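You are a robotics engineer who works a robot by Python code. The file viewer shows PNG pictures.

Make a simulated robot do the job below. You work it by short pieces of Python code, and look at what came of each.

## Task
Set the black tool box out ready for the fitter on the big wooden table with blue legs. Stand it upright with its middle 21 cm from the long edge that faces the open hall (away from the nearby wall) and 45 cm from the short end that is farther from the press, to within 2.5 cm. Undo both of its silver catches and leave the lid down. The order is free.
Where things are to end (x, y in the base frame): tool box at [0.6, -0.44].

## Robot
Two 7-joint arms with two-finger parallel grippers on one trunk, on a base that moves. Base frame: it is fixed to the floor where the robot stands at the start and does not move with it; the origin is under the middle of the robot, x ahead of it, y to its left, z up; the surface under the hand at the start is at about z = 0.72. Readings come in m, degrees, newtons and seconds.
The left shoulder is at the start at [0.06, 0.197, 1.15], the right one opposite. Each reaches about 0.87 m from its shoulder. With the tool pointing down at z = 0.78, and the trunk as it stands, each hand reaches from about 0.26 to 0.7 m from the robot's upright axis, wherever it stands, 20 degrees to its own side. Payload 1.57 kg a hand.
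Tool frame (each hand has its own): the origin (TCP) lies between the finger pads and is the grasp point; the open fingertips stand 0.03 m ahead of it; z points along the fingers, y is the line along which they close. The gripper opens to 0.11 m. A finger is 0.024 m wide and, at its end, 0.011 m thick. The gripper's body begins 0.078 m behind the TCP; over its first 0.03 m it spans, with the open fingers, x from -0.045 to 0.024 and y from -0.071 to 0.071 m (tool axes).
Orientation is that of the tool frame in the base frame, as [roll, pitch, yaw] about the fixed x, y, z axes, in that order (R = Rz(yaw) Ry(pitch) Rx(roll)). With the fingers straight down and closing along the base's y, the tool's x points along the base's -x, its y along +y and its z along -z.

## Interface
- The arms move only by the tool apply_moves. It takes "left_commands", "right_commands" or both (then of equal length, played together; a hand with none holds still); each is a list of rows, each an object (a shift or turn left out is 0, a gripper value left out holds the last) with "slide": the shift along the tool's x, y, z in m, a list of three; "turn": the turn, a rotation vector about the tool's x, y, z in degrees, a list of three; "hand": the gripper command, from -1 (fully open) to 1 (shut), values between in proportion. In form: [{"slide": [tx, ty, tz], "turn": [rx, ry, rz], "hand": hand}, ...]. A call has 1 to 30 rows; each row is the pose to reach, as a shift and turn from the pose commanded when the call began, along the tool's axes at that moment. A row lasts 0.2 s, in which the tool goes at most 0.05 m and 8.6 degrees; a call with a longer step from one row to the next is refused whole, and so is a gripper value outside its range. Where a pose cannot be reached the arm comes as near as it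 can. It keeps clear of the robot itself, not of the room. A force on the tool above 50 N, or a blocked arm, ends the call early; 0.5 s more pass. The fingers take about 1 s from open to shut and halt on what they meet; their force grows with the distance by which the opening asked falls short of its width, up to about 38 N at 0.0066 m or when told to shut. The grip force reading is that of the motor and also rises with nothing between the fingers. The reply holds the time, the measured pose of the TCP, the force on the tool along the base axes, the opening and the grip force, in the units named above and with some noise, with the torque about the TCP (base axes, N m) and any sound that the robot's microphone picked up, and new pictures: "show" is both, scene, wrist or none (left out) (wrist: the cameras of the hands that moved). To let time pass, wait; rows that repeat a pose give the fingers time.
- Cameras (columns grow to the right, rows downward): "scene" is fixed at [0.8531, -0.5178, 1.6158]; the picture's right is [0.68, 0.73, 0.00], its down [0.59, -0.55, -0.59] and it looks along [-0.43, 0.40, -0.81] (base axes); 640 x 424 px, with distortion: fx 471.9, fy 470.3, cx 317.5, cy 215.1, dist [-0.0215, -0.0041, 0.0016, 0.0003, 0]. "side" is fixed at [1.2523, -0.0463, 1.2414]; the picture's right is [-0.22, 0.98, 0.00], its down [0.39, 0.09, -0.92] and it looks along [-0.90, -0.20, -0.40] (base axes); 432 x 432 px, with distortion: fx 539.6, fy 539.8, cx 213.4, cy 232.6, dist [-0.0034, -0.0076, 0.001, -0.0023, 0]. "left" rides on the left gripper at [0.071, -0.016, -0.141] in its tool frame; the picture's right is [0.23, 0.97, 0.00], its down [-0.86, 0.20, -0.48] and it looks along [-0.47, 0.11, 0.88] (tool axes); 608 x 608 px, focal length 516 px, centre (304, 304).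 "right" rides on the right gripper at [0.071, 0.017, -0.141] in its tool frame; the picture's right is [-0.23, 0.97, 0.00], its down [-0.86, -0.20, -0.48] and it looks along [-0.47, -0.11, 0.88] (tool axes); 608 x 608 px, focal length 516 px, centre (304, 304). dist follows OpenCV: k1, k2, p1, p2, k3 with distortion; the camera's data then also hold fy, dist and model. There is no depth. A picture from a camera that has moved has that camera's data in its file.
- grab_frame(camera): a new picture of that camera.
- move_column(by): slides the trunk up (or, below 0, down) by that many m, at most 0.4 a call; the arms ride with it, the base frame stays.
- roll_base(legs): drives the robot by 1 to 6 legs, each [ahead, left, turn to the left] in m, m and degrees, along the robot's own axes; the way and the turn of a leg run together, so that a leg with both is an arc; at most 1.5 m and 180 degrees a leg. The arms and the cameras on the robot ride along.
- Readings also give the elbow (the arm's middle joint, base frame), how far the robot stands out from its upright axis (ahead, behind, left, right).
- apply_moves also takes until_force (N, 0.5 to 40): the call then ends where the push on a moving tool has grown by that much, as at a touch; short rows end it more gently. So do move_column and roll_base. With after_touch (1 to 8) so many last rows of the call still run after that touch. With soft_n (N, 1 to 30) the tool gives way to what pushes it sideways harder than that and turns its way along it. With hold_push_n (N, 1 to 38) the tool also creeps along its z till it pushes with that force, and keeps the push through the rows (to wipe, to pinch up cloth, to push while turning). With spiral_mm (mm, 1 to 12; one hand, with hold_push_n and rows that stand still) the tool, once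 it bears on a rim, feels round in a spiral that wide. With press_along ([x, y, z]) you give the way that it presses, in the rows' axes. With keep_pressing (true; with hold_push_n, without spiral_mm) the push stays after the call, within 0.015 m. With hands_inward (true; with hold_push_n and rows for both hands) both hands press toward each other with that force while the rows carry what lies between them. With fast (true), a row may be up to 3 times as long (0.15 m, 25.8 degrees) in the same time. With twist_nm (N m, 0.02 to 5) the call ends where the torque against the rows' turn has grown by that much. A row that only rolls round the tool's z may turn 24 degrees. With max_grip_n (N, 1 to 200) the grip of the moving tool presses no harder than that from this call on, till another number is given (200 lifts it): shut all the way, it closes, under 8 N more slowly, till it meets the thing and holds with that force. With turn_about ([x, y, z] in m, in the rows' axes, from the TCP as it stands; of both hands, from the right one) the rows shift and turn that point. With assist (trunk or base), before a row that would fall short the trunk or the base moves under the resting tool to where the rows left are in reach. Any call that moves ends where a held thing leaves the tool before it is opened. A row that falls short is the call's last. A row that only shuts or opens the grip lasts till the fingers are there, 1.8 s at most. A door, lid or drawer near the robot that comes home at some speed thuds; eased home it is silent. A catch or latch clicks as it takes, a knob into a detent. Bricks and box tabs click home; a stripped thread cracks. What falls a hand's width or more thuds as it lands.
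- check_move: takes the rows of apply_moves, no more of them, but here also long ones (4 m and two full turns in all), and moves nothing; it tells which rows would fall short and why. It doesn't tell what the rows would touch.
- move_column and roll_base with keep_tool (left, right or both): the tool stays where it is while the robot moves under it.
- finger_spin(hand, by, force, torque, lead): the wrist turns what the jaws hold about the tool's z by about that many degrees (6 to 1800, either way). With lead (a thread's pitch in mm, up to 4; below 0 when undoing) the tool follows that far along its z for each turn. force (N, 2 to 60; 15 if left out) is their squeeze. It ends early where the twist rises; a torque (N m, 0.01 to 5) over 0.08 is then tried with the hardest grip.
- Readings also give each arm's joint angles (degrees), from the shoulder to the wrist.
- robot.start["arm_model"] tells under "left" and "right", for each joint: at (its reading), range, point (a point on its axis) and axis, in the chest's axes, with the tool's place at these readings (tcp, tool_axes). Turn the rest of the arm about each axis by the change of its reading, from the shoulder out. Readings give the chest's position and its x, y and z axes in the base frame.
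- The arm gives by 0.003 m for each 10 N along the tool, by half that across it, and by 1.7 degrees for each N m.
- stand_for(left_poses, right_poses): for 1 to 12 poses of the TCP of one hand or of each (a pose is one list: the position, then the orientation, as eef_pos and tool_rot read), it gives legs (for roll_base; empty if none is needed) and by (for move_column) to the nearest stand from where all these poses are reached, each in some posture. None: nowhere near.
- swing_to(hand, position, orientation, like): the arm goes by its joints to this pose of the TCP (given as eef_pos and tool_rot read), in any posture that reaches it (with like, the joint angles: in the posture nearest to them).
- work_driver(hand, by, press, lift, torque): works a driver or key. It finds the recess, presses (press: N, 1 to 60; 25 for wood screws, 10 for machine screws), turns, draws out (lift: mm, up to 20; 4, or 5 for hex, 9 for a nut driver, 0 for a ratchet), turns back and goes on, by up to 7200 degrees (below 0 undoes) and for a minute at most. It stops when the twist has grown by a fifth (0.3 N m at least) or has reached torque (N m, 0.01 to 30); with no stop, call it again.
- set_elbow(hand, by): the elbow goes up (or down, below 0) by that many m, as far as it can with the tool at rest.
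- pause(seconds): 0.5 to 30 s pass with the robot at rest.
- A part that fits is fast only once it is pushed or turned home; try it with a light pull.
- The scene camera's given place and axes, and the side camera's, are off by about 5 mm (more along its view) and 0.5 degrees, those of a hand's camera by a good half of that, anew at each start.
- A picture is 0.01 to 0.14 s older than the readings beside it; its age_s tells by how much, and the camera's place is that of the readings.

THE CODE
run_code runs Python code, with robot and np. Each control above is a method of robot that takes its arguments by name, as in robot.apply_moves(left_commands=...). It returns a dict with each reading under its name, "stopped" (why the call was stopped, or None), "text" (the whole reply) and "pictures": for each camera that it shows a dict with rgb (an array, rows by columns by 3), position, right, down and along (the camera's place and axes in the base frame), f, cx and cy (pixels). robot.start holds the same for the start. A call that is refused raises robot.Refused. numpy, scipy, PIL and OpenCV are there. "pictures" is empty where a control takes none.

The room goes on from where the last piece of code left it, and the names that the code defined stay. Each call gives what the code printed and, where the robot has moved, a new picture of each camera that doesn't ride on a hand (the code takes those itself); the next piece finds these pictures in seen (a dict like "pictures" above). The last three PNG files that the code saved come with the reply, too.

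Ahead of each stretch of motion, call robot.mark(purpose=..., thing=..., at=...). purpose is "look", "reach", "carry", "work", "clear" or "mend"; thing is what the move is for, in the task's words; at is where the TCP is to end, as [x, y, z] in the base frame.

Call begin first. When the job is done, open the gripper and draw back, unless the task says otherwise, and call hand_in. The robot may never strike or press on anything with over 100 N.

Request:
begin()

```text
The code runs in /workdir/runs/start0.
time: 0.0
left_eef_pos: [0.5313, 0.0319, 1.0669]
left_tool_rot: [179.9, 0.0, -180.0]
left_ft_force: [-0.3, 0.0, -0.5]
left_torque: [-0.05, 0.0, 0.0]
left_grip_width: 0.1098
left_grasp_force: 0.0
left_joint angles: [-19.9, 32.3, -0.9, 79.5, 0.5, 68.2, 18.9]
left_elbow: [0.2418, 0.1291, 1.3947]
right_eef_pos: [0.3401, -0.3521, 1.1273]
right_tool_rot: [179.9, 0.0, -180.0]
right_ft_force: [-0.3, -0.8, -0.5]
right_torque: [-0.03, 0.03, -0.01]
right_grip_width: 0.1098
right_grasp_force: 0.0
right_joint angles: [19.6, -3.3, -8.8, 116.3, -0.5, 66.9, -28.2]
right_elbow: [0.0749, -0.208, 1.4611]
trunk travel left (down, up): [-0.645, 0.345]
robot x, y, heading: [-0.0004, -0.0021, -0.3]
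stands out: [0.577, 0.29, 0.282, 0.422]
chest position: [0.0025, -0.0019, 1.1496]
chest axes: [[1.0, 0.0, -0.0019], [0.0, 1.0, 0.001], [0.0019, -0.001, 1.0]]
at 0 s; pictures: scene, side
```

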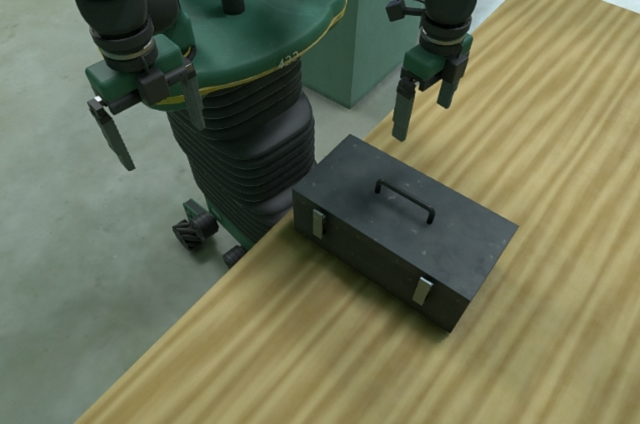

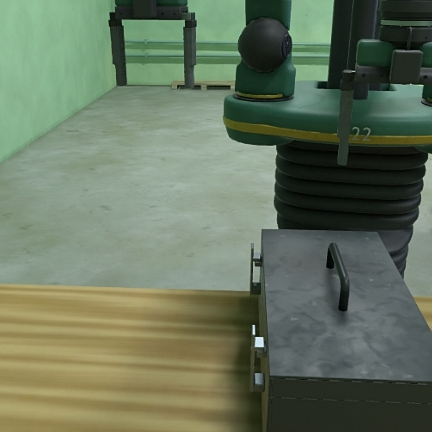

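```python
from PIL import Image
import cv2
print(robot.start.keys())
print(robot.start['text'])
P={}
for c in ['scene','side','left','right']:
    r=robot.grab_frame(camera=c)
    p=r['pictures'][c]; P[c]=p
    print(c,{k:v for k,v in p.items() if k!='rgb'})
Image.fromarray(P['scene']['rgb']).resize((1920,1272),Image.BICUBIC).save('scene0.png')
Image.fromarray(P['left']['rgb']).save('l0.png')
Image.fromarray(P['right']['rgb']).save('r0.png')
print(robot.start['arm_model'])
```

```text
dict_keys(['stopped', 'text', 'time', 'left_eef_pos', 'left_tool_rot', 'left_ft_force', 'left_torque', 'left_grip_width', 'left_grasp_force', 'left_joint angles', 'left_elbow', 'right_eef_pos', 'right_tool_rot', 'right_ft_force', 'right_torque', 'right_grip_width', 'right_grasp_force', 'right_joint angles', 'right_elbow', 'trunk travel left (down, up)', 'robot x, y, heading', 'stands out', 'chest position', 'chest axes', 'pictures', 'arm_model'])
time: 0.0
left_eef_pos: [0.5313, 0.0319, 1.0669]
left_tool_rot: [179.9, 0.0, -180.0]
left_ft_force: [-0.3, 0.0, -0.5]
left_torque: [-0.05, 0.0, 0.0]
left_grip_width: 0.1098
left_grasp_force: 0.0
left_joint angles: [-19.9, 32.3, -0.9, 79.5, 0.5, 68.2, 18.9]
left_elbow: [0.2418, 0.1291, 1.3947]
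right_eef_pos: [0.3401, -0.3521, 1.1273]
right_tool_rot: [179.9, 0.0, -180.0]
right_ft_force: [-0.3, -0.8, -0.5]
right_torque: [-0.03, 0.03, -0.01]
right_grip_width: 0.1098
right_grasp_force: 0.0
right_joint angles: [19.6, -3.3, -8.8, 116.3, -0.5, 66.9, -28.2]
right_elbow: [0.0749, -0.208, 1.4611]
trunk travel left (down, up): [-0.645, 0.345]
robot x, y, heading: [-0.0004, -0.0021, -0.3]
stands out: [0.577, 0.29, 0.282, 0.422]
chest position: [0.0025, -0.0019, 1.1496]
chest axes: [[1.0, 0.0, -0.0019], [0.0, 1.0, 0.001], [0.0019, -0.001, 1.0]]
scene {'position': array([ 0.8531, -0.5178,  1.6158]), 'right': array([0.6789, 0.7343, 0.    ]), 'down': array([ 0.5932, -0.5485, -0.5893]), 'along': array([-0.4327,  0.4001, -0.8079]), 'f': 471.9, 'cx': 317.5, 'cy': 215.1, 'fy': 470.3, 'dist': array([-0.0215, -0.0041,  0.0016,  0.0003,  0.    ]), 'model': 'radial', 'age_s': 0.129}
side {'position': array([ 1.2523, -0.0463,  1.2414]), 'right': array([-0.2164,  0.9763,  0.    ]), 'down': array([ 0.3888,  0.0862, -0.9173]), 'along': array([-0.8956, -0.1985, -0.3982]), 'f': 539.6, 'cx': 213.4, 'cy': 232.6, 'fy': 539.8, 'dist': array([-0.0034, -0.0076,  0.001 , -0.0023,  0.    ]), 'model': 'radial', 'age_s': 0.134}
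left {'position': array([0.4606, 0.0163, 1.2067]), 'right': array([-0.2282,  0.9736,  0.0021]), 'down': array([0.855 , 0.1993, 0.4788]), 'along': array([ 0.4657,  0.111 , -0.8779]), 'f': 516.5, 'cx': 304.0, 'cy': 304.0, 'age_s': 0.113}
right {'position': array([ 0.2691, -0.3335,  1.2702]), 'right': array([ 2.263e-01,  9.740e-01, -6.000e-04]), 'down': array([ 0.8561, -0.1987,  0.477 ]), 'along': array([ 0.4646, -0.1085, -0.8789]), 'f': 516.5, 'cx': 304.0, 'cy': 304.0, 'age_s': 0.137}
{'left': {'at': [-19.94, 32.28, -0.94, 79.51, 0.52, 68.16, 18.95], 'range': [[-129.0, 129.0], [-18.0, 155.0], [-147.0, 147.0], [2.0, 147.0], [-164.0, 164.0], [-115.0, 115.0], [-172.0, 172.0]], 'point': [[0.058, 0.1982, -0.0991], [0.0579, 0.1983, 0.0009], [0.1045, 0.1814, 0.0798], [0.2417, 0.1323, 0.245], [0.341, 0.0979, 0.2414], [0.526, 0.0344, 0.1637], [0.5262, 0.0343, 0.0937]], 'axis': [[-0.0019, 0.001, 1.0], [0.341, 0.9401, -0.0003], [-0.5005, 0.1813, -0.8466], [0.3279, 0.9447, 0.0084], [-0.879, 0.3018, 0.3691], [0.3247, 0.9458, 0.0], [-0.0029, 0.001, 1.0]], 'slides': [False, False, False, False, False, False, False], 'tcp': [0.5267, 0.0342, -0.0793], 'tool_axes': [[-1.0, 0.0, -0.0029], [0.0, 1.0, -0.001], [0.0029, -0.001, -1.0]]}, 'right': {'at': [19.6, -3.32, -8.83, 116.32, -0.5, 66.92, -28.22], 'range': [[-129.0, 129.0], [-18.0, 155.0], [-147.0, 147.0], [2.0, 147.0], [-164.0, 164.0], [-115.0, 115.0], [-172.0, 172.0]], 'point': [[0.058, -0.1961, -0.0987], [0.0579, -0.196, 0.0013], [0.0526, -0.1941, 0.0943], [0.0715, -0.2066, 0.3134], [0.1638, -0.2565, 0.3076], [0.3346, -0.3481, 0.2257], [0.3348, -0.3481, 0.1557]], 'axis': [[0.0019, -0.001, -1.0], [0.3355, 0.942, -0.0003], [-0.0565, 0.0204, 0.9982], [0.4759, 0.8795, 0.0089], [0.8117, -0.4353, -0.3894], [0.4729, 0.8811, 0.0009], [0.0029, -0.0005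, -1.0]], 'slides': [False, False, False, False, False, False, False], 'tcp': [0.3353, -0.3482, -0.0173], 'tool_axes': [[-1.0, 0.0001, -0.0029], [0.0001, 1.0, -0.0005], [0.0029, -0.0005, -1.0]]}}
at 0 s; pictures: scene0.png, l0.png, r0.png
```

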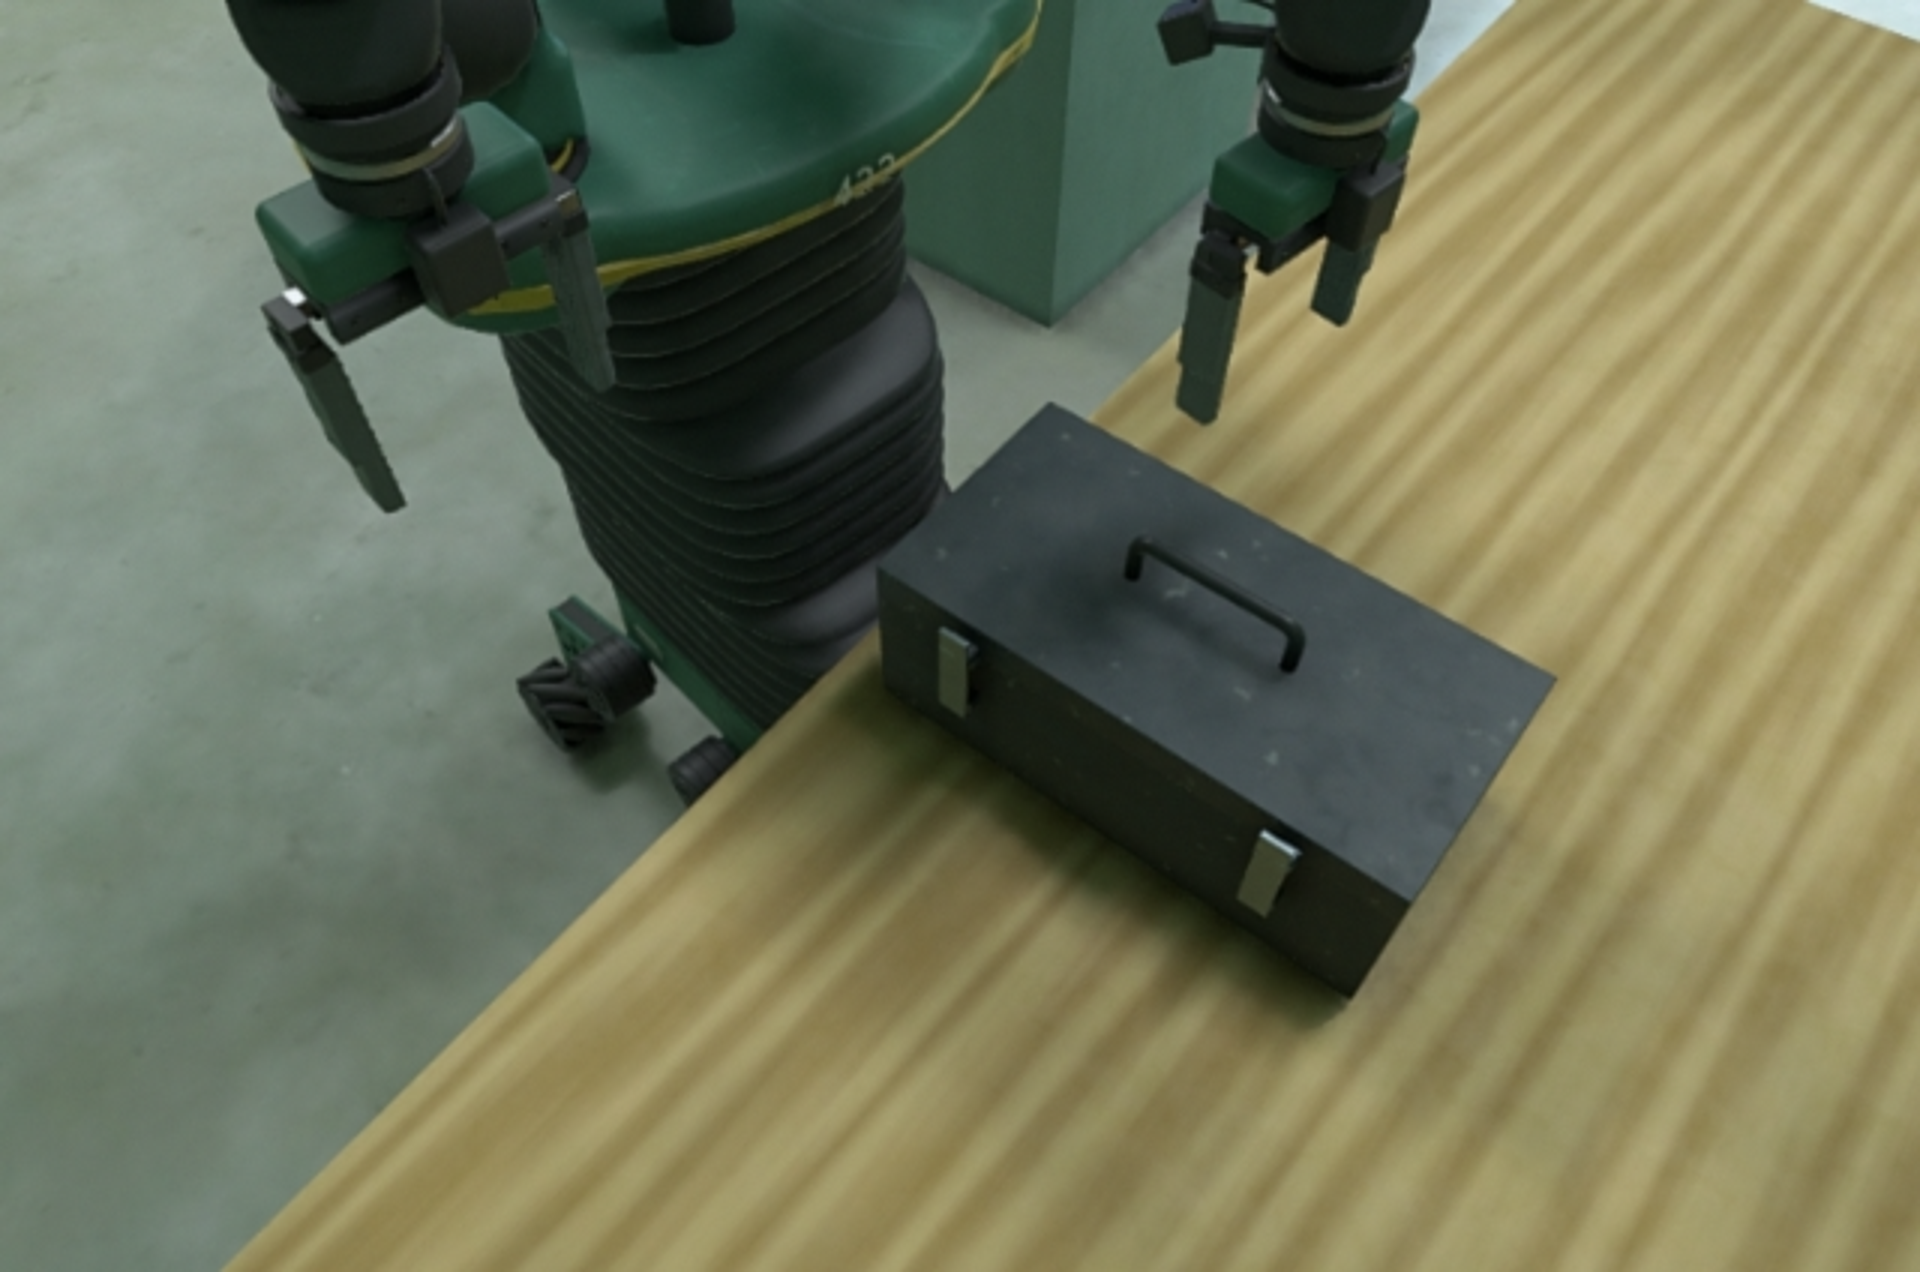

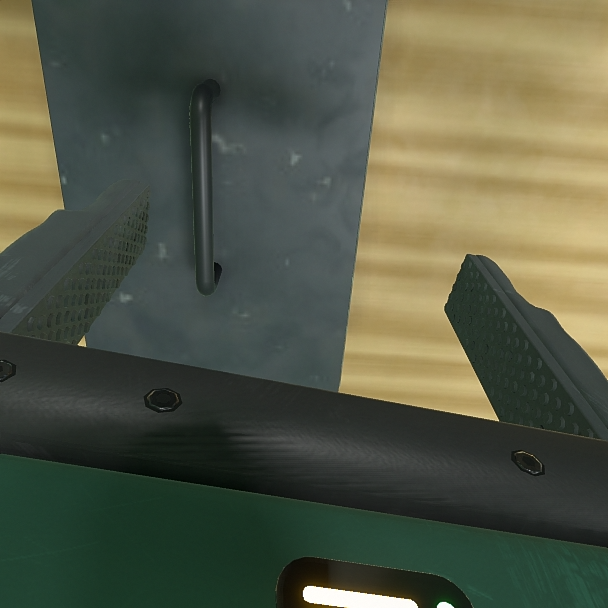

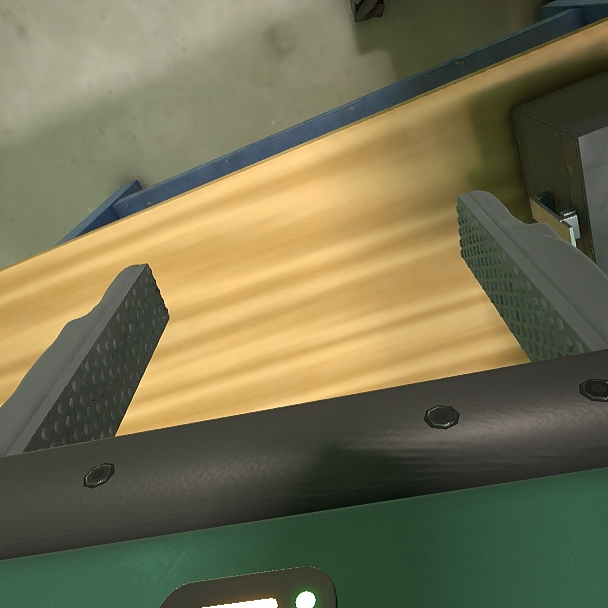

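```python
def avg(c,n=8):
    L=[robot.grab_frame(camera=c)['pictures'][c] for i in range(n)]
    p=dict(L[-1]); p['rgb']=np.mean([l['rgb'].astype(float) for l in L],0)
    return p
def crop(p,x0,y0,x1,y1,s,name,gamma=1.0,grid=0):
    im=p['rgb'][y0:y1,x0:x1].astype(float)
    im=(255*(im/255)**gamma).clip(0,255).astype(np.uint8)
    im=cv2.resize(im,None,fx=s,fy=s,interpolation=cv2.INTER_CUBIC)
    if grid:
        for x in range((x0//grid+1)*grid,x1,grid):
            X=int((x-x0+0.5)*s); cv2.line(im,(X,0),(X,10),(255,0,0),1); cv2.putText(im,str(x),(X-12,22),0,0.4,(255,0,0),1)
        for y in range((y0//grid+1)*grid,y1,grid):
            Y=int((y-y0+0.5)*s); cv2.line(im,(0,Y),(10,Y),(255,0,0),1); cv2.putText(im,str(y),(12,Y+4),0,0.4,(255,0,0),1)
    Image.fromarray(im).save(name)
    return im
A={c:avg(c) for c in ['scene','side','left','right']}
crop(A['side'],220,215,432,432,5,'a.png',0.7,10)
crop(A['right'],490,140,608,280,8,'b.png',0.7,10)
crop(A['side'],235,315,285,405,12,'c.png',0.7,10)
```

```text
at 0 s; pictures: a.png, b.png, c.png
```

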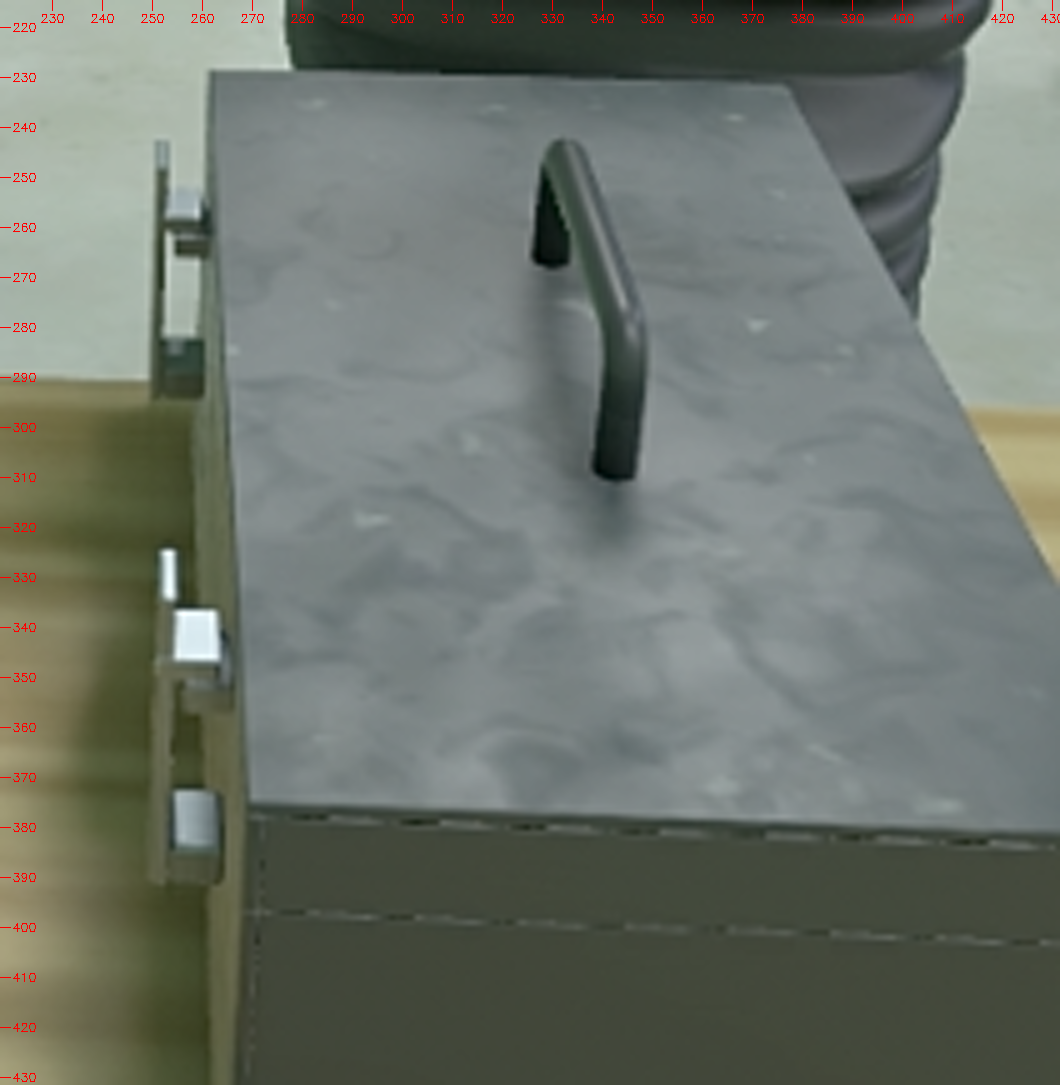

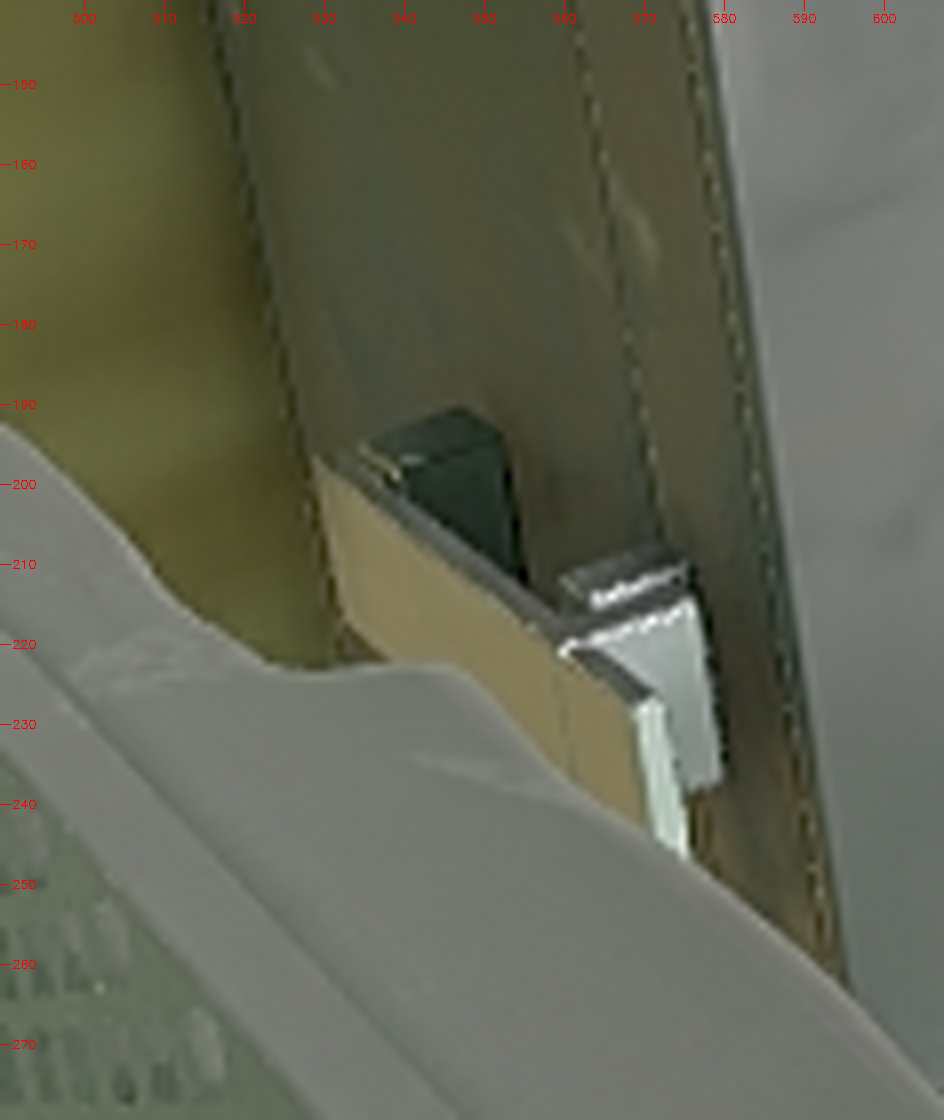

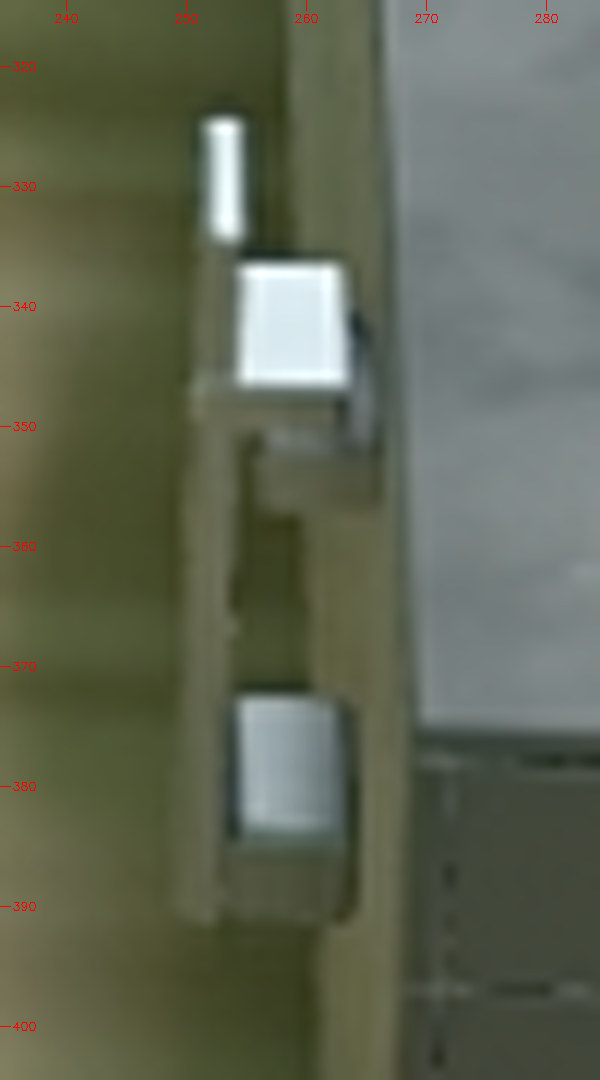

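```python
from scipy.spatial.transform import Rotation as Rot
from scipy.optimize import least_squares
def KD(p):
    K=np.array([[p['f'],0,p['cx']],[0,p.get('fy',p['f']),p['cy']],[0,0,1.]])
    return K,np.array(p.get('dist',np.zeros(5)),float)
def ray(p,u,v):
    K,D=KD(p); x,y=cv2.undistortPoints(np.array([[[u,v]]],float),K,D)[0,0]
    d=x*np.array(p['right'])+y*np.array(p['down'])+np.array(p['along']); return np.array(p['position']),d/np.linalg.norm(d)
def proj(p,X):
    X=np.atleast_2d(X)-p['position']; Rm=np.array([p['right'],p['down'],p['along']])
    K,D=KD(p); return cv2.projectPoints((X@Rm.T).astype(float),np.zeros(3),np.zeros(3),K,D)[0][:,0]
def onz(p,u,v,z):
    o,d=ray(p,u,v); return o+d*(z-o[2])/d[2]
def tri(*obs):
    M=np.zeros((3,3));b=np.zeros(3)
    for p,u,v in obs:
        o,d=ray(p,u,v); Q=np.eye(3)-np.outer(d,d); M+=Q;b+=Q@o
    X=np.linalg.solve(M,b)
    return X.round(4),[ (proj(p,X)[0]-[u,v]).round(1) for p,u,v in obs]
np.set_printoptions(suppress=True,precision=4)
S,D_,L,R_=A['scene'],A['side'],A['left'],A['right']
s=lambda x,y:(S,(x+.5)/3-.5,(y+.5)/3-.5)
print('top near front',tri(s(878,568),(D_,261.3,228.8),(R_,577,137)))
print('top near back',tri(s(1051,402),(D_,377.5,231.5)))
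print('top far front',tri(s(1410,902),(D_,269.3,375.3)))
print('handle foot near',tri(s(1133,575),(D_,330,266.5),(L,212,88)))
print('handle foot far',tri(s(1290,667),(D_,342.5,309),(L,213,271)))
print('catch far top',tri(s(1279,840),(D_,253.2,329.5)))
print('catch near top',tri(s(955,636),(D_,252,245.5),(R_,572.5,238)))
for q in [(1351,998),(884,686)]: print('bottom',onz(*s(*q),0.72))
for q in [(222,1270),(870,635),(1095,412),(1520,0),(1810,0),(1919,42)]: print('table',onz(*s(*q),0.72))
for q in [(0,271),(300,148),(607,21)]: print('table R',onz(R_,*q,0.72))
crop(A['scene'],280,120,530,345,5,'a.png',0.6,10)
crop(A['right'],490,60,608,280,5,'b.png',0.7,10)
```

```text
top near front (array([ 0.3833, -0.1513,  0.8765]), [array([0.4, 4.2]), array([ 1. , -3.1]), array([ 4.2, -4.9])])
top near back (array([0.3411, 0.0513, 0.8707]), [array([-1. ,  2.4]), array([ 2.6, -2.2])])
top far front (array([ 0.7701, -0.0851,  0.8681]), [array([-0.8,  3.8]), array([ 5. , -3.6])])
handle foot near (array([ 0.503 , -0.0284,  0.8758]), [array([0.9, 3.9]), array([ 2.4, -3.6]), array([ 0.8, -5.9])])
handle foot far (array([ 0.6219, -0.0099,  0.8754]), [array([0.8, 3.9]), array([ 2.6, -4.5]), array([ 1.3, -3.9])])
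catch far top (array([ 0.6946, -0.1137,  0.8746]), [array([-1. ,  4.2]), array([ 5. , -3.6])])
catch near top (array([ 0.4624, -0.1549,  0.8803]), [array([0.1, 4.8]), array([ 1.5, -3.8]), array([ 3.9, -4. ])])
bottom [ 0.7653 -0.0771  0.72  ]
bottom [ 0.3649 -0.139   0.72  ]
table [ 0.4157 -0.7083  0.72  ]
table [ 0.3205 -0.115   0.72  ]
table [0.2683 0.1949 0.72  ]
table [0.1276 1.0748 0.72  ]
table [0.3621 1.3418 0.72  ]
table [0.4936 1.3525 0.72  ]
table R [ 0.4366 -0.7385  0.72  ]
table R [ 0.379  -0.3636  0.72  ]
table R [ 0.331  -0.0577  0.72  ]
at 0 s; pictures: a.png, b.png
```

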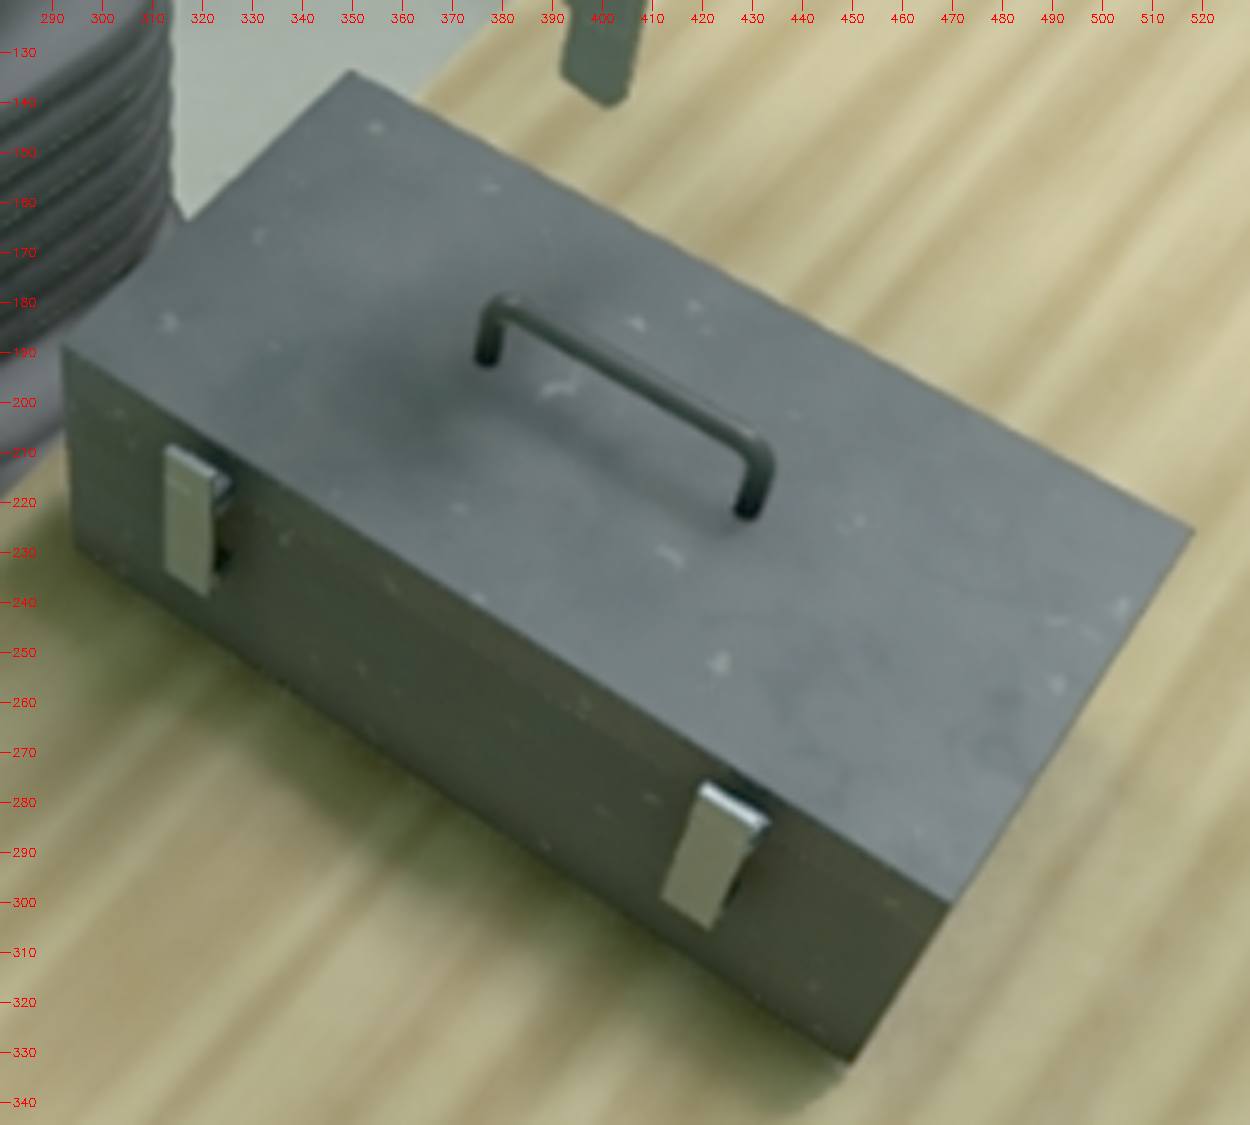

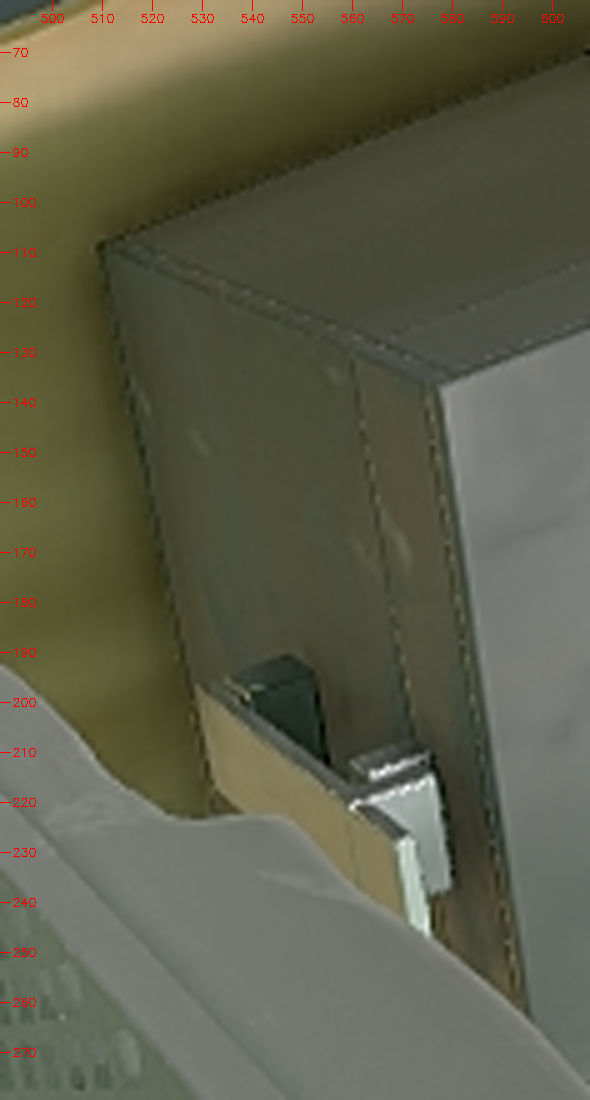

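```python
st=robot.grab_frame(camera='scene')
print(st.keys())
def pose(r,h): return np.array(r[h+'_eef_pos']),Rot.from_euler('xyz',r[h+'_tool_rot'],degrees=True).as_matrix()
st=robot.start
for h in ['left','right']:
    p,Rm=pose(st,h)
    for sy in (-1,1):
        for sx in (-1,1):
            for yy in (0.055,0.066):
                X=p+Rm@np.array([sx*0.012,sy*yy,0.03])
                print(h,sx,sy,yy,X,proj(A[h],X)[0].round(1),proj(S,X)[0].round(1),proj(D_,X)[0].round(1))
a=crop(S,380,70,470,150,10,'a.png',0.7,10)
b=crop(S,100,100,220,180,10,'b.png',0.7,10)
Image.fromarray(np.hstack([a,b])).save('a.png')
ims=[crop(L,100,160,180,260,6,'t.png',0.7,10),crop(L,430,235,510,335,6,'t.png',0.7,10),crop(R_,110,245,190,345,6,'t.png',0.7,10),crop(R_,440,175,520,275,6,'t.png',0.7,10)]
Image.fromarray(np.hstack(ims)).save('b.png')
crop(D_,320,110,432,180,10,'c.png',0.7,10)
import os; os.remove('t.png')
```

```text
dict_keys(['stopped', 'text', 'taken', 'pictures'])
left -1 -1 0.055 [ 0.5433 -0.023   1.0368] [141.9 251.9] [407.6 148.2] [346.6 167.6]
left -1 -1 0.066 [ 0.5433 -0.034   1.0368] [110.4 245.3] [403.3 151.4] [338.1 167. ]
left 1 -1 0.055 [ 0.5193 -0.023   1.0368] [147.8 187. ] [397.  140.8] [346.5 162.6]
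left 1 -1 0.066 [ 0.5193 -0.034   1.0368] [114.3 179.5] [392.7 144. ] [338.3 162.1]
left -1 1 0.055 [0.5433 0.087  1.037 ] [435.  313.3] [447.9 118.3] [434.3 172.9]
left -1 1 0.066 [0.5433 0.098  1.037 ] [462.4 319.1] [451.6 115.5] [443.3 173.4]
left 1 1 0.055 [0.5193 0.087  1.037 ] [458.4 256.4] [437.3 111.6] [431.5 167.6]
left 1 1 0.066 [0.5193 0.098  1.037 ] [487.2 262.8] [441.1 108.9] [440.3 168.2]
right -1 -1 0.055 [ 0.3521 -0.407   1.0972] [166.8 312.2] [138.6 179.2] [122.5  89.1]
right -1 -1 0.066 [ 0.3521 -0.418   1.0972] [139.9 317.8] [131.9 183.1] [116.5  88.9]
right 1 -1 0.055 [ 0.3281 -0.407   1.0972] [143.7 256.1] [130.3 170.1] [127.5  87. ]
right 1 -1 0.066 [ 0.3281 -0.418   1.0972] [115.4 262.3] [123.6 173.9] [121.6  86.8]
right -1 1 0.055 [ 0.3521 -0.297   1.0974] [454.6 252.4] [201.8 142.1] [183.8  91.2]
right -1 1 0.066 [ 0.3521 -0.286   1.0974] [485.5 246. ] [207.7 138.6] [190.1  91.4]
right 1 1 0.055 [ 0.3281 -0.297   1.0974] [448.2 188.6] [193.  134.1] [187.5  89. ]
right 1 1 0.066 [ 0.3281 -0.286   1.0974] [481.  181.4] [198.9 130.7] [193.6  89.2]
at 0 s; pictures: b.png, c.png
```

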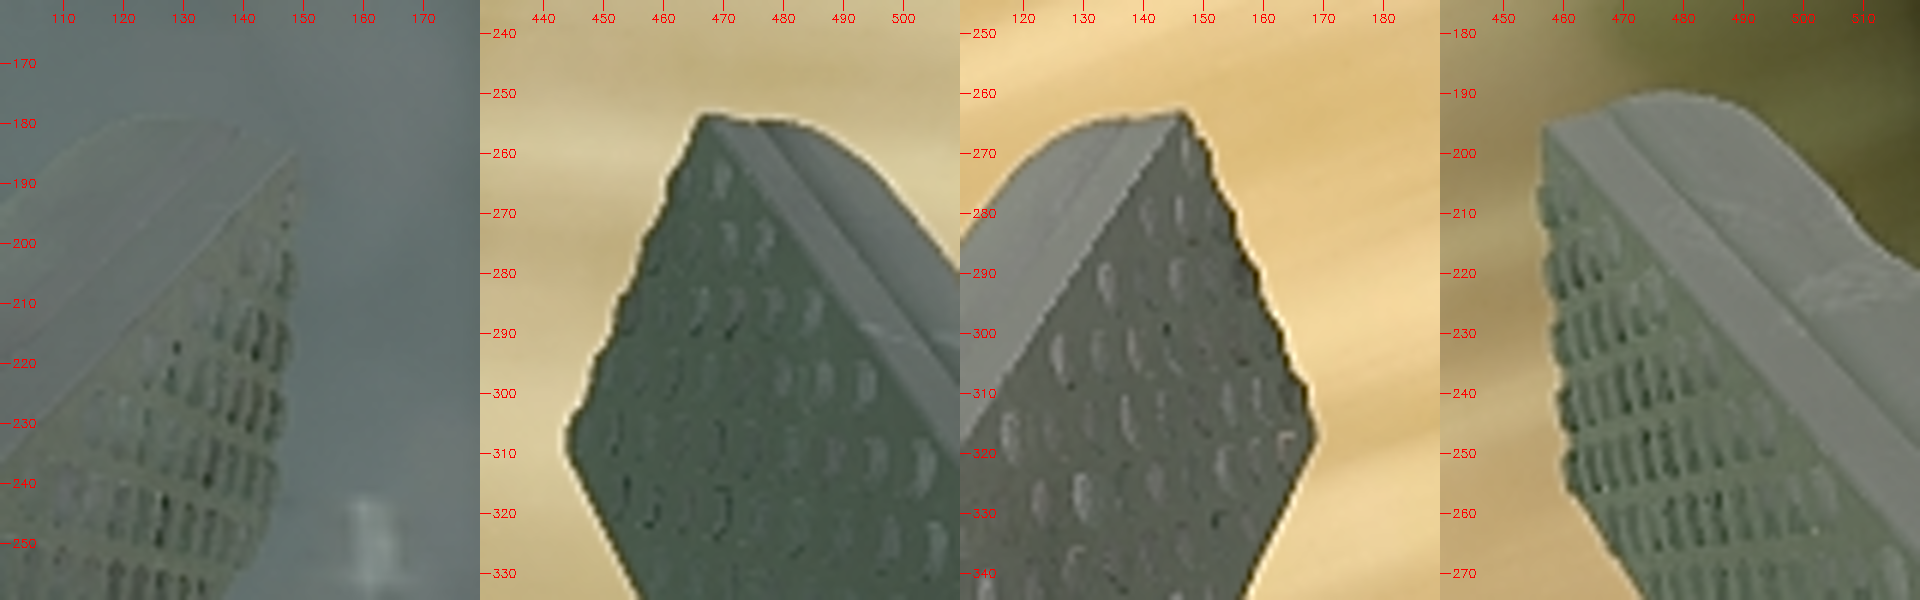

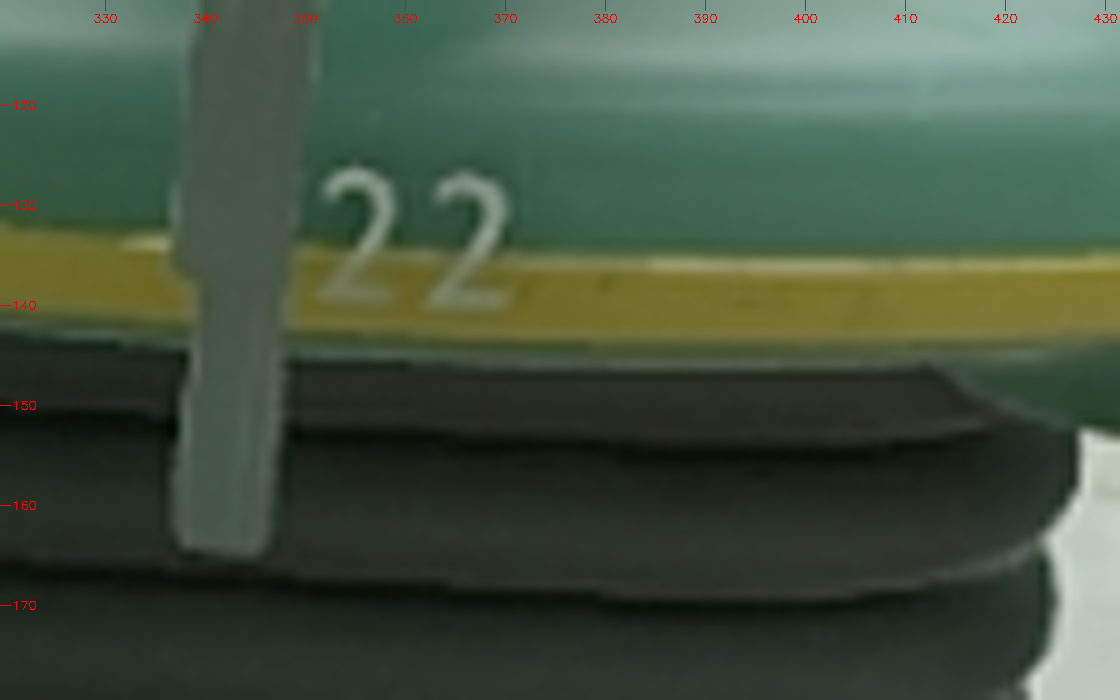

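View /workdir/runs/start0/a.png

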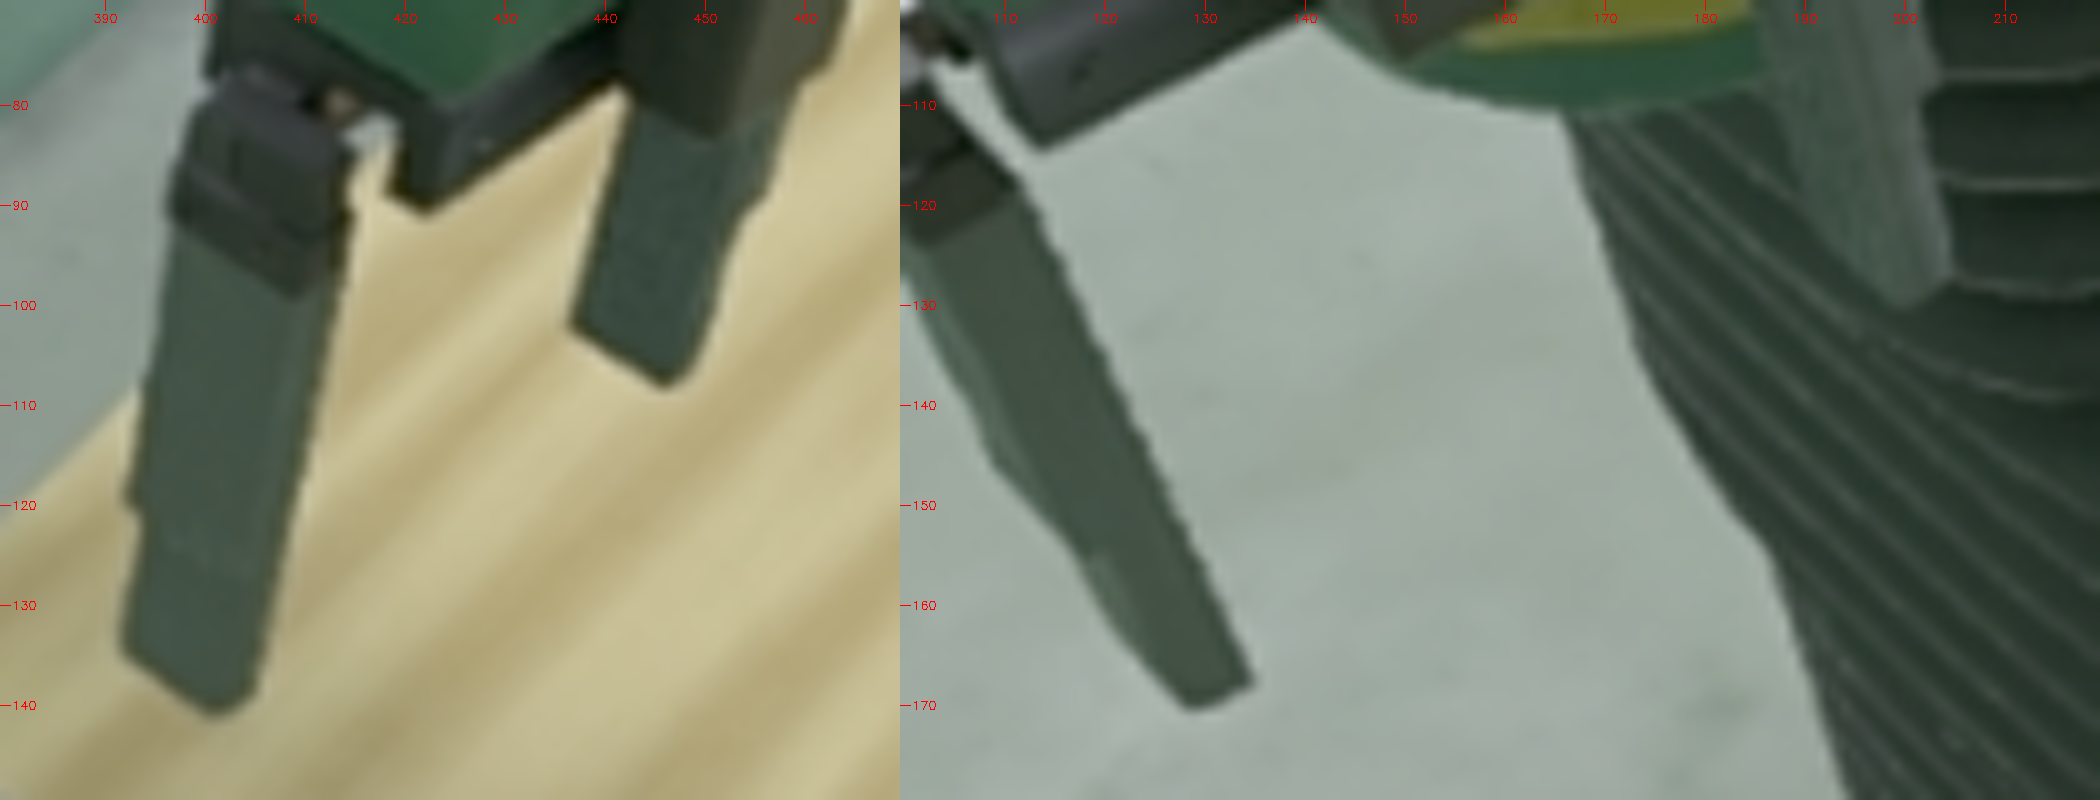

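```python
def corr(p,c):
    # c: rotvec (deg, camera axes) + shift (m, camera axes)
    Rm=np.array([p['right'],p['down'],p['along']]).T
    q=dict(p); R2=Rm@Rot.from_rotvec(np.radians(c[:3])).as_matrix()
    q['right'],q['down'],q['along']=R2.T; q['position']=np.array(p['position'])+Rm@c[3:]
    return q
names=['cx','cy','yaw','L','W','z0','H','hl','hh','cu','cw','cv','ct','cb','tz','tw','ty','ex','eyaw']
x0=np.array([0.56,-0.02,9,0.4,0.2,0.72,0.15,0.06,0.035,0.12,0.012,0.014,0.0,-0.06,0.03,0.011,0.055,0.32,9])
cams=['scene','side','left','right']
def B(m,u,v,w):
    a=np.radians(m['yaw']); return np.array([m['cx']+u*np.cos(a)-v*np.sin(a),m['cy']+u*np.sin(a)+v*np.cos(a),m['z0']+m['H']+w])
def corner(m,su,sv,top): return B(m,su*m['L']/2,sv*m['W']/2,0 if top else -m['H'])
def cat(m,su,se,top): return B(m,su*m['cu']+se*m['cw'],-m['W']/2-m['cv'],m['ct'] if top else m['cb'])
def tip(m,r,h,sx,sy):
    p,Rm=pose(r,h); return p+Rm@np.array([sx*m['tw'],sy*(m['ty']-0.055+r[h+'_grip_width']/2),m['tz']])
def linres(p,X1,X2,u,v):
    o,d=ray(p,u,v); n=np.cross(X1-o,X2-o); n/=np.linalg.norm(n); return p['f']*(n@d)
def obs0(m):
    return [('scene',corner(m,-1,-1,1),291.8,188.7),('scene',corner(m,-1,1,1),349.8,133.5),('scene',corner(m,1,1,1),518.5,225.7),('scene',corner(m,1,-1,1),469.5,300.3),('scene',corner(m,1,-1,0),449.8,332.5),('scene',corner(m,-1,-1,0),294,228.5),
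    ('scene',B(m,-m['hl'],0,0),377,191.3),('scene',B(m,m['hl'],0,0),429.2,222),
    ('scene',cat(m,1,-1,1),419.7,277.7),('scene',cat(m,1,1,1),431.7,285),('scene',cat(m,1,-1,0),411.8,299),('scene',cat(m,1,1,0),421.5,305.5),
    ('scene',cat(m,-1,-1,1),312.5,209.3),('scene',cat(m,-1,1,1),321.7,215),('scene',cat(m,-1,-1,0),312.3,233.5),('scene',cat(m,-1,1,0),320.8,238.7),
    ('side',corner(m,-1,-1,1),261.3,228.8),('side',corner(m,-1,1,1),377.5,231.5),('side',corner(m,1,-1,1),269.3,375.3),('side',B(m,-m['hl'],0,0),330,266.5),('side',B(m,m['hl'],0,0),342.5,309),
    ('side',cat(m,1,-1,1),251.5,324.5),('side',cat(m,1,1,1),251.7,334.5),('side',cat(m,1,1,0),249.3,391.3),('side',cat(m,-1,-1,1),250.7,243),('side',cat(m,-1,1,1),250.8,248.3),('side',cat(m,-1,1,0),249.8,294.5),
    ('right',corner(m,-1,-1,1),577.5,137),('right',corner(m,-1,-1,0),509,108.5),('right',cat(m,-1,-1,1),569,227.5),('right',cat(m,-1,-1,0),528.8,196.5),('right',cat(m,-1,1,0),532,216.5),
    ('left',B(m,-m['hl'],0,0),212,88),('left',B(m,m['hl'],0,0),214,271),
    ('left',tip(m,st,'left',1,-1),149.5,184),('left',tip(m,st,'left',-1,-1),144,246),('left',tip(m,st,'left',1,1),466.5,253.5),('left',tip(m,st,'left',-1,1),443.5,308),
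    ('right',tip(m,st,'right',1,-1),146.5,262.8),('right',tip(m,st,'right',-1,-1),169.3,317),('right',tip(m,st,'right',1,1),456.7,195.3),('right',tip(m,st,'right',-1,1),460.5,256),
    ('scene',tip(m,st,'left',-1,-1),405,139),('scene',tip(m,st,'left',-1,1),446,108.5),('scene',tip(m,st,'left',1,1),436,102),('scene',tip(m,st,'right',-1,-1),135,168),('scene',tip(m,st,'right',-1,1),199.5,130.7),('side',tip(m,st,'left',-1,-1),346,165.3)]
def lines0(m):
    a=np.radians(m['eyaw']); E1=np.array([m['ex'],0,m['z0']]);E2=E1+[-np.sin(a),np.cos(a),0]
    return [('left',corner(m,-1,-1,1),corner(m,1,-1,1),32.5,0),('left',corner(m,-1,-1,1),corner(m,1,-1,1),64,207),('left',corner(m,-1,1,1),corner(m,1,1,1),387,0),('left',corner(m,-1,1,1),corner(m,1,1,1),339.5,390),
     ('scene',E1,E2,73.7,423),('scene',E1,E2,364.7,137),('scene',E1,E2,506.3,0),('right',E1,E2,0,271),('right',E1,E2,607,21),('side',E1,E2,220,290.3),('side',E1,E2,431,296.5)]
def res(x):
    m=dict(zip(names,x)); C={c:corr(A[c],x[len(names)+6*i:][:6]) for i,c in enumerate(cams)}
    r=[]
    for c,X,u,v in obs0(m): r+=list((proj(C[c],X)[0]-[u,v])/0.7)
    for c,X1,X2,u,v in lines0(m): r.append(linres(C[c],X1,X2,u,v)/1.0)
    for i,c in enumerate(cams):
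        k=1 if i<2 else 0.6
        r+=list(x[len(names)+6*i:][:6]/(k*np.array([.5,.5,.5,.005,.005,.008])))
    r+=[(m['tz']-0.03)/0.002,(m['tw']-0.0115)/0.001,(m['ty']-0.055)/0.0007,(m['z0']-0.72)/0.01]
    return np.array(r)
sol=least_squares(res,np.r_[x0,np.zeros(24)],x_scale='jac',loss='soft_l1')
sd=np.sqrt(np.diag(np.linalg.inv(sol.jac.T@sol.jac)))
M0=dict(zip(names,sol.x))
for n,v,e in zip(names,sol.x,sd): print(n,round(v,4),round(e,4))
CC={c:sol.x[len(names)+6*i:][:6] for i,c in enumerate(cams)};print(CC)
print(sol.fun.round(1))
C={c:corr(A[c],CC[c]) for c in cams}
print('handle bends',tri((C['scene'],380,180),(C['side'],332,245),(C['left'],201,100)),tri((C['scene'],431,209),(C['side'],344.5,280),(C['left'],206,283)))
```

```text
Traceback (most recent call last):
  File "code5", line 46, in <module>
    sd=np.sqrt(np.diag(np.linalg.inv(sol.jac.T@sol.jac)))
                       ~~~~~~~~~~~~~^^^^^^^^^^^^^^^^^^^
numpy.linalg.LinAlgError: Singular matrix
at 0 s; pictures: none, as the robot has not moved
```

```python
sd=np.sqrt(np.diag(np.linalg.pinv(sol.jac.T@sol.jac)))
M0=dict(zip(names,sol.x))
for n,v,e in zip(names,sol.x,sd): print(n,round(v,4),round(e,4))
CC={c:sol.x[len(names)+6*i:][:6] for i,c in enumerate(cams)};print(CC)
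print(sol.fun.round(1))
C={c:corr(A[c],CC[c]) for c in cams}
print('handle bends',tri((C['scene'],380,180),(C['side'],332,245),(C['left'],201,100)),tri((C['scene'],431,209),(C['side'],344.5,280),(C['left'],206,283)))
```

```text
code6:2: RuntimeWarning: invalid value encountered in sqrt
  sd=np.sqrt(np.diag(np.linalg.pinv(sol.jac.T@sol.jac)))
cx 0.5689 0.0008
cy -0.0216 0.0007
yaw 9.0067 0.1505
L 0.3987 0.0013
W 0.2 0.0008
z0 0.7209 0.0027
H 0.148 0.0015
hl 0.0609 0.0004
hh 15.7026 nan
cu 0.1206 0.0005
cw 0.0109 0.0003
cv 0.0185 0.0005
ct 0.0046 0.0008
cb -0.0801 0.001
tz 0.0292 0.0017
tw 0.0114 0.0001
ty 0.0557 0.0004
ex 0.3214 0.0016
eyaw 8.8577 0.1593
{'scene': array([-0.5989,  0.3504, -0.1101, -0.001 ,  0.0077,  0.0001]), 'side': array([-0.0795, -0.0056,  0.0584,  0.0004,  0.0013, -0.0004]), 'left': array([ 0.2729, -0.1459,  0.2216, -0.0015,  0.0026,  0.0013]), 'right': array([-0.196 ,  0.1075,  0.0315, -0.0021, -0.0023,  0.0002])}
[ 0.  -0.8  0.2 -0.6  0.1 -0.6  0.6  0.2 -0.1  0.4  0.4  0.6 -0.5 -0.3
  0.4 -0.   0.3  0.4 -1.5 -0.2 -0.1 -0.1  0.2 -0.1 -0.1  0.2 -0.6  0.1
  0.4 -0.2 -0.   0.2  0.1  0.4 -0.6  0.4 -0.4 -0.4 -0.2  0.3  0.2  0.8
  0.1 -0.1 -0.1  0.1  0.6  0.5  0.4 -0.7  0.3 -0.2 -0.2 -0.1  0.3  0.3
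 -0.2 -0.5 -0.5  0.1 -0.4 -0.1  0.9  0.3 -0.8  0.   0.3 -0.5  0.1 -0.6
  0.1  0.6 -0.4 -0.2  0.3  0.7  0.4  0.6 -0.8 -0.9 -1.   0.   1.6 -0.2
  0.2 -0.5 -0.2  0.3 -0.2  0.5  0.4  0.2 -0.3  0.4 -0.2 -0.5 -0.2  0.5
  0.7 -0.6  0.9 -0.2  0.1 -0.4 -0.2  0.5  0.2 -1.2  0.7 -0.2 -0.2  1.5
  0.  -0.2 -0.   0.1  0.1  0.3 -0.   0.9 -0.5  0.7 -0.5  0.9  0.3 -0.7
  0.4  0.1 -0.7 -0.8  0.  -0.4 -0.1  1.   0.1]
handle bends (array([ 0.5113, -0.0308,  0.906 ]), [array([-0.2, -0.1]), array([0.2, 0. ]), array([-0.2,  0.5])]) (array([ 0.6219, -0.0131,  0.907 ]), [array([-0.8, -0.7]), array([0.2, 1. ]), array([-0.6,  2.2])])
at 0 s; pictures: none, as the robot has not moved
```

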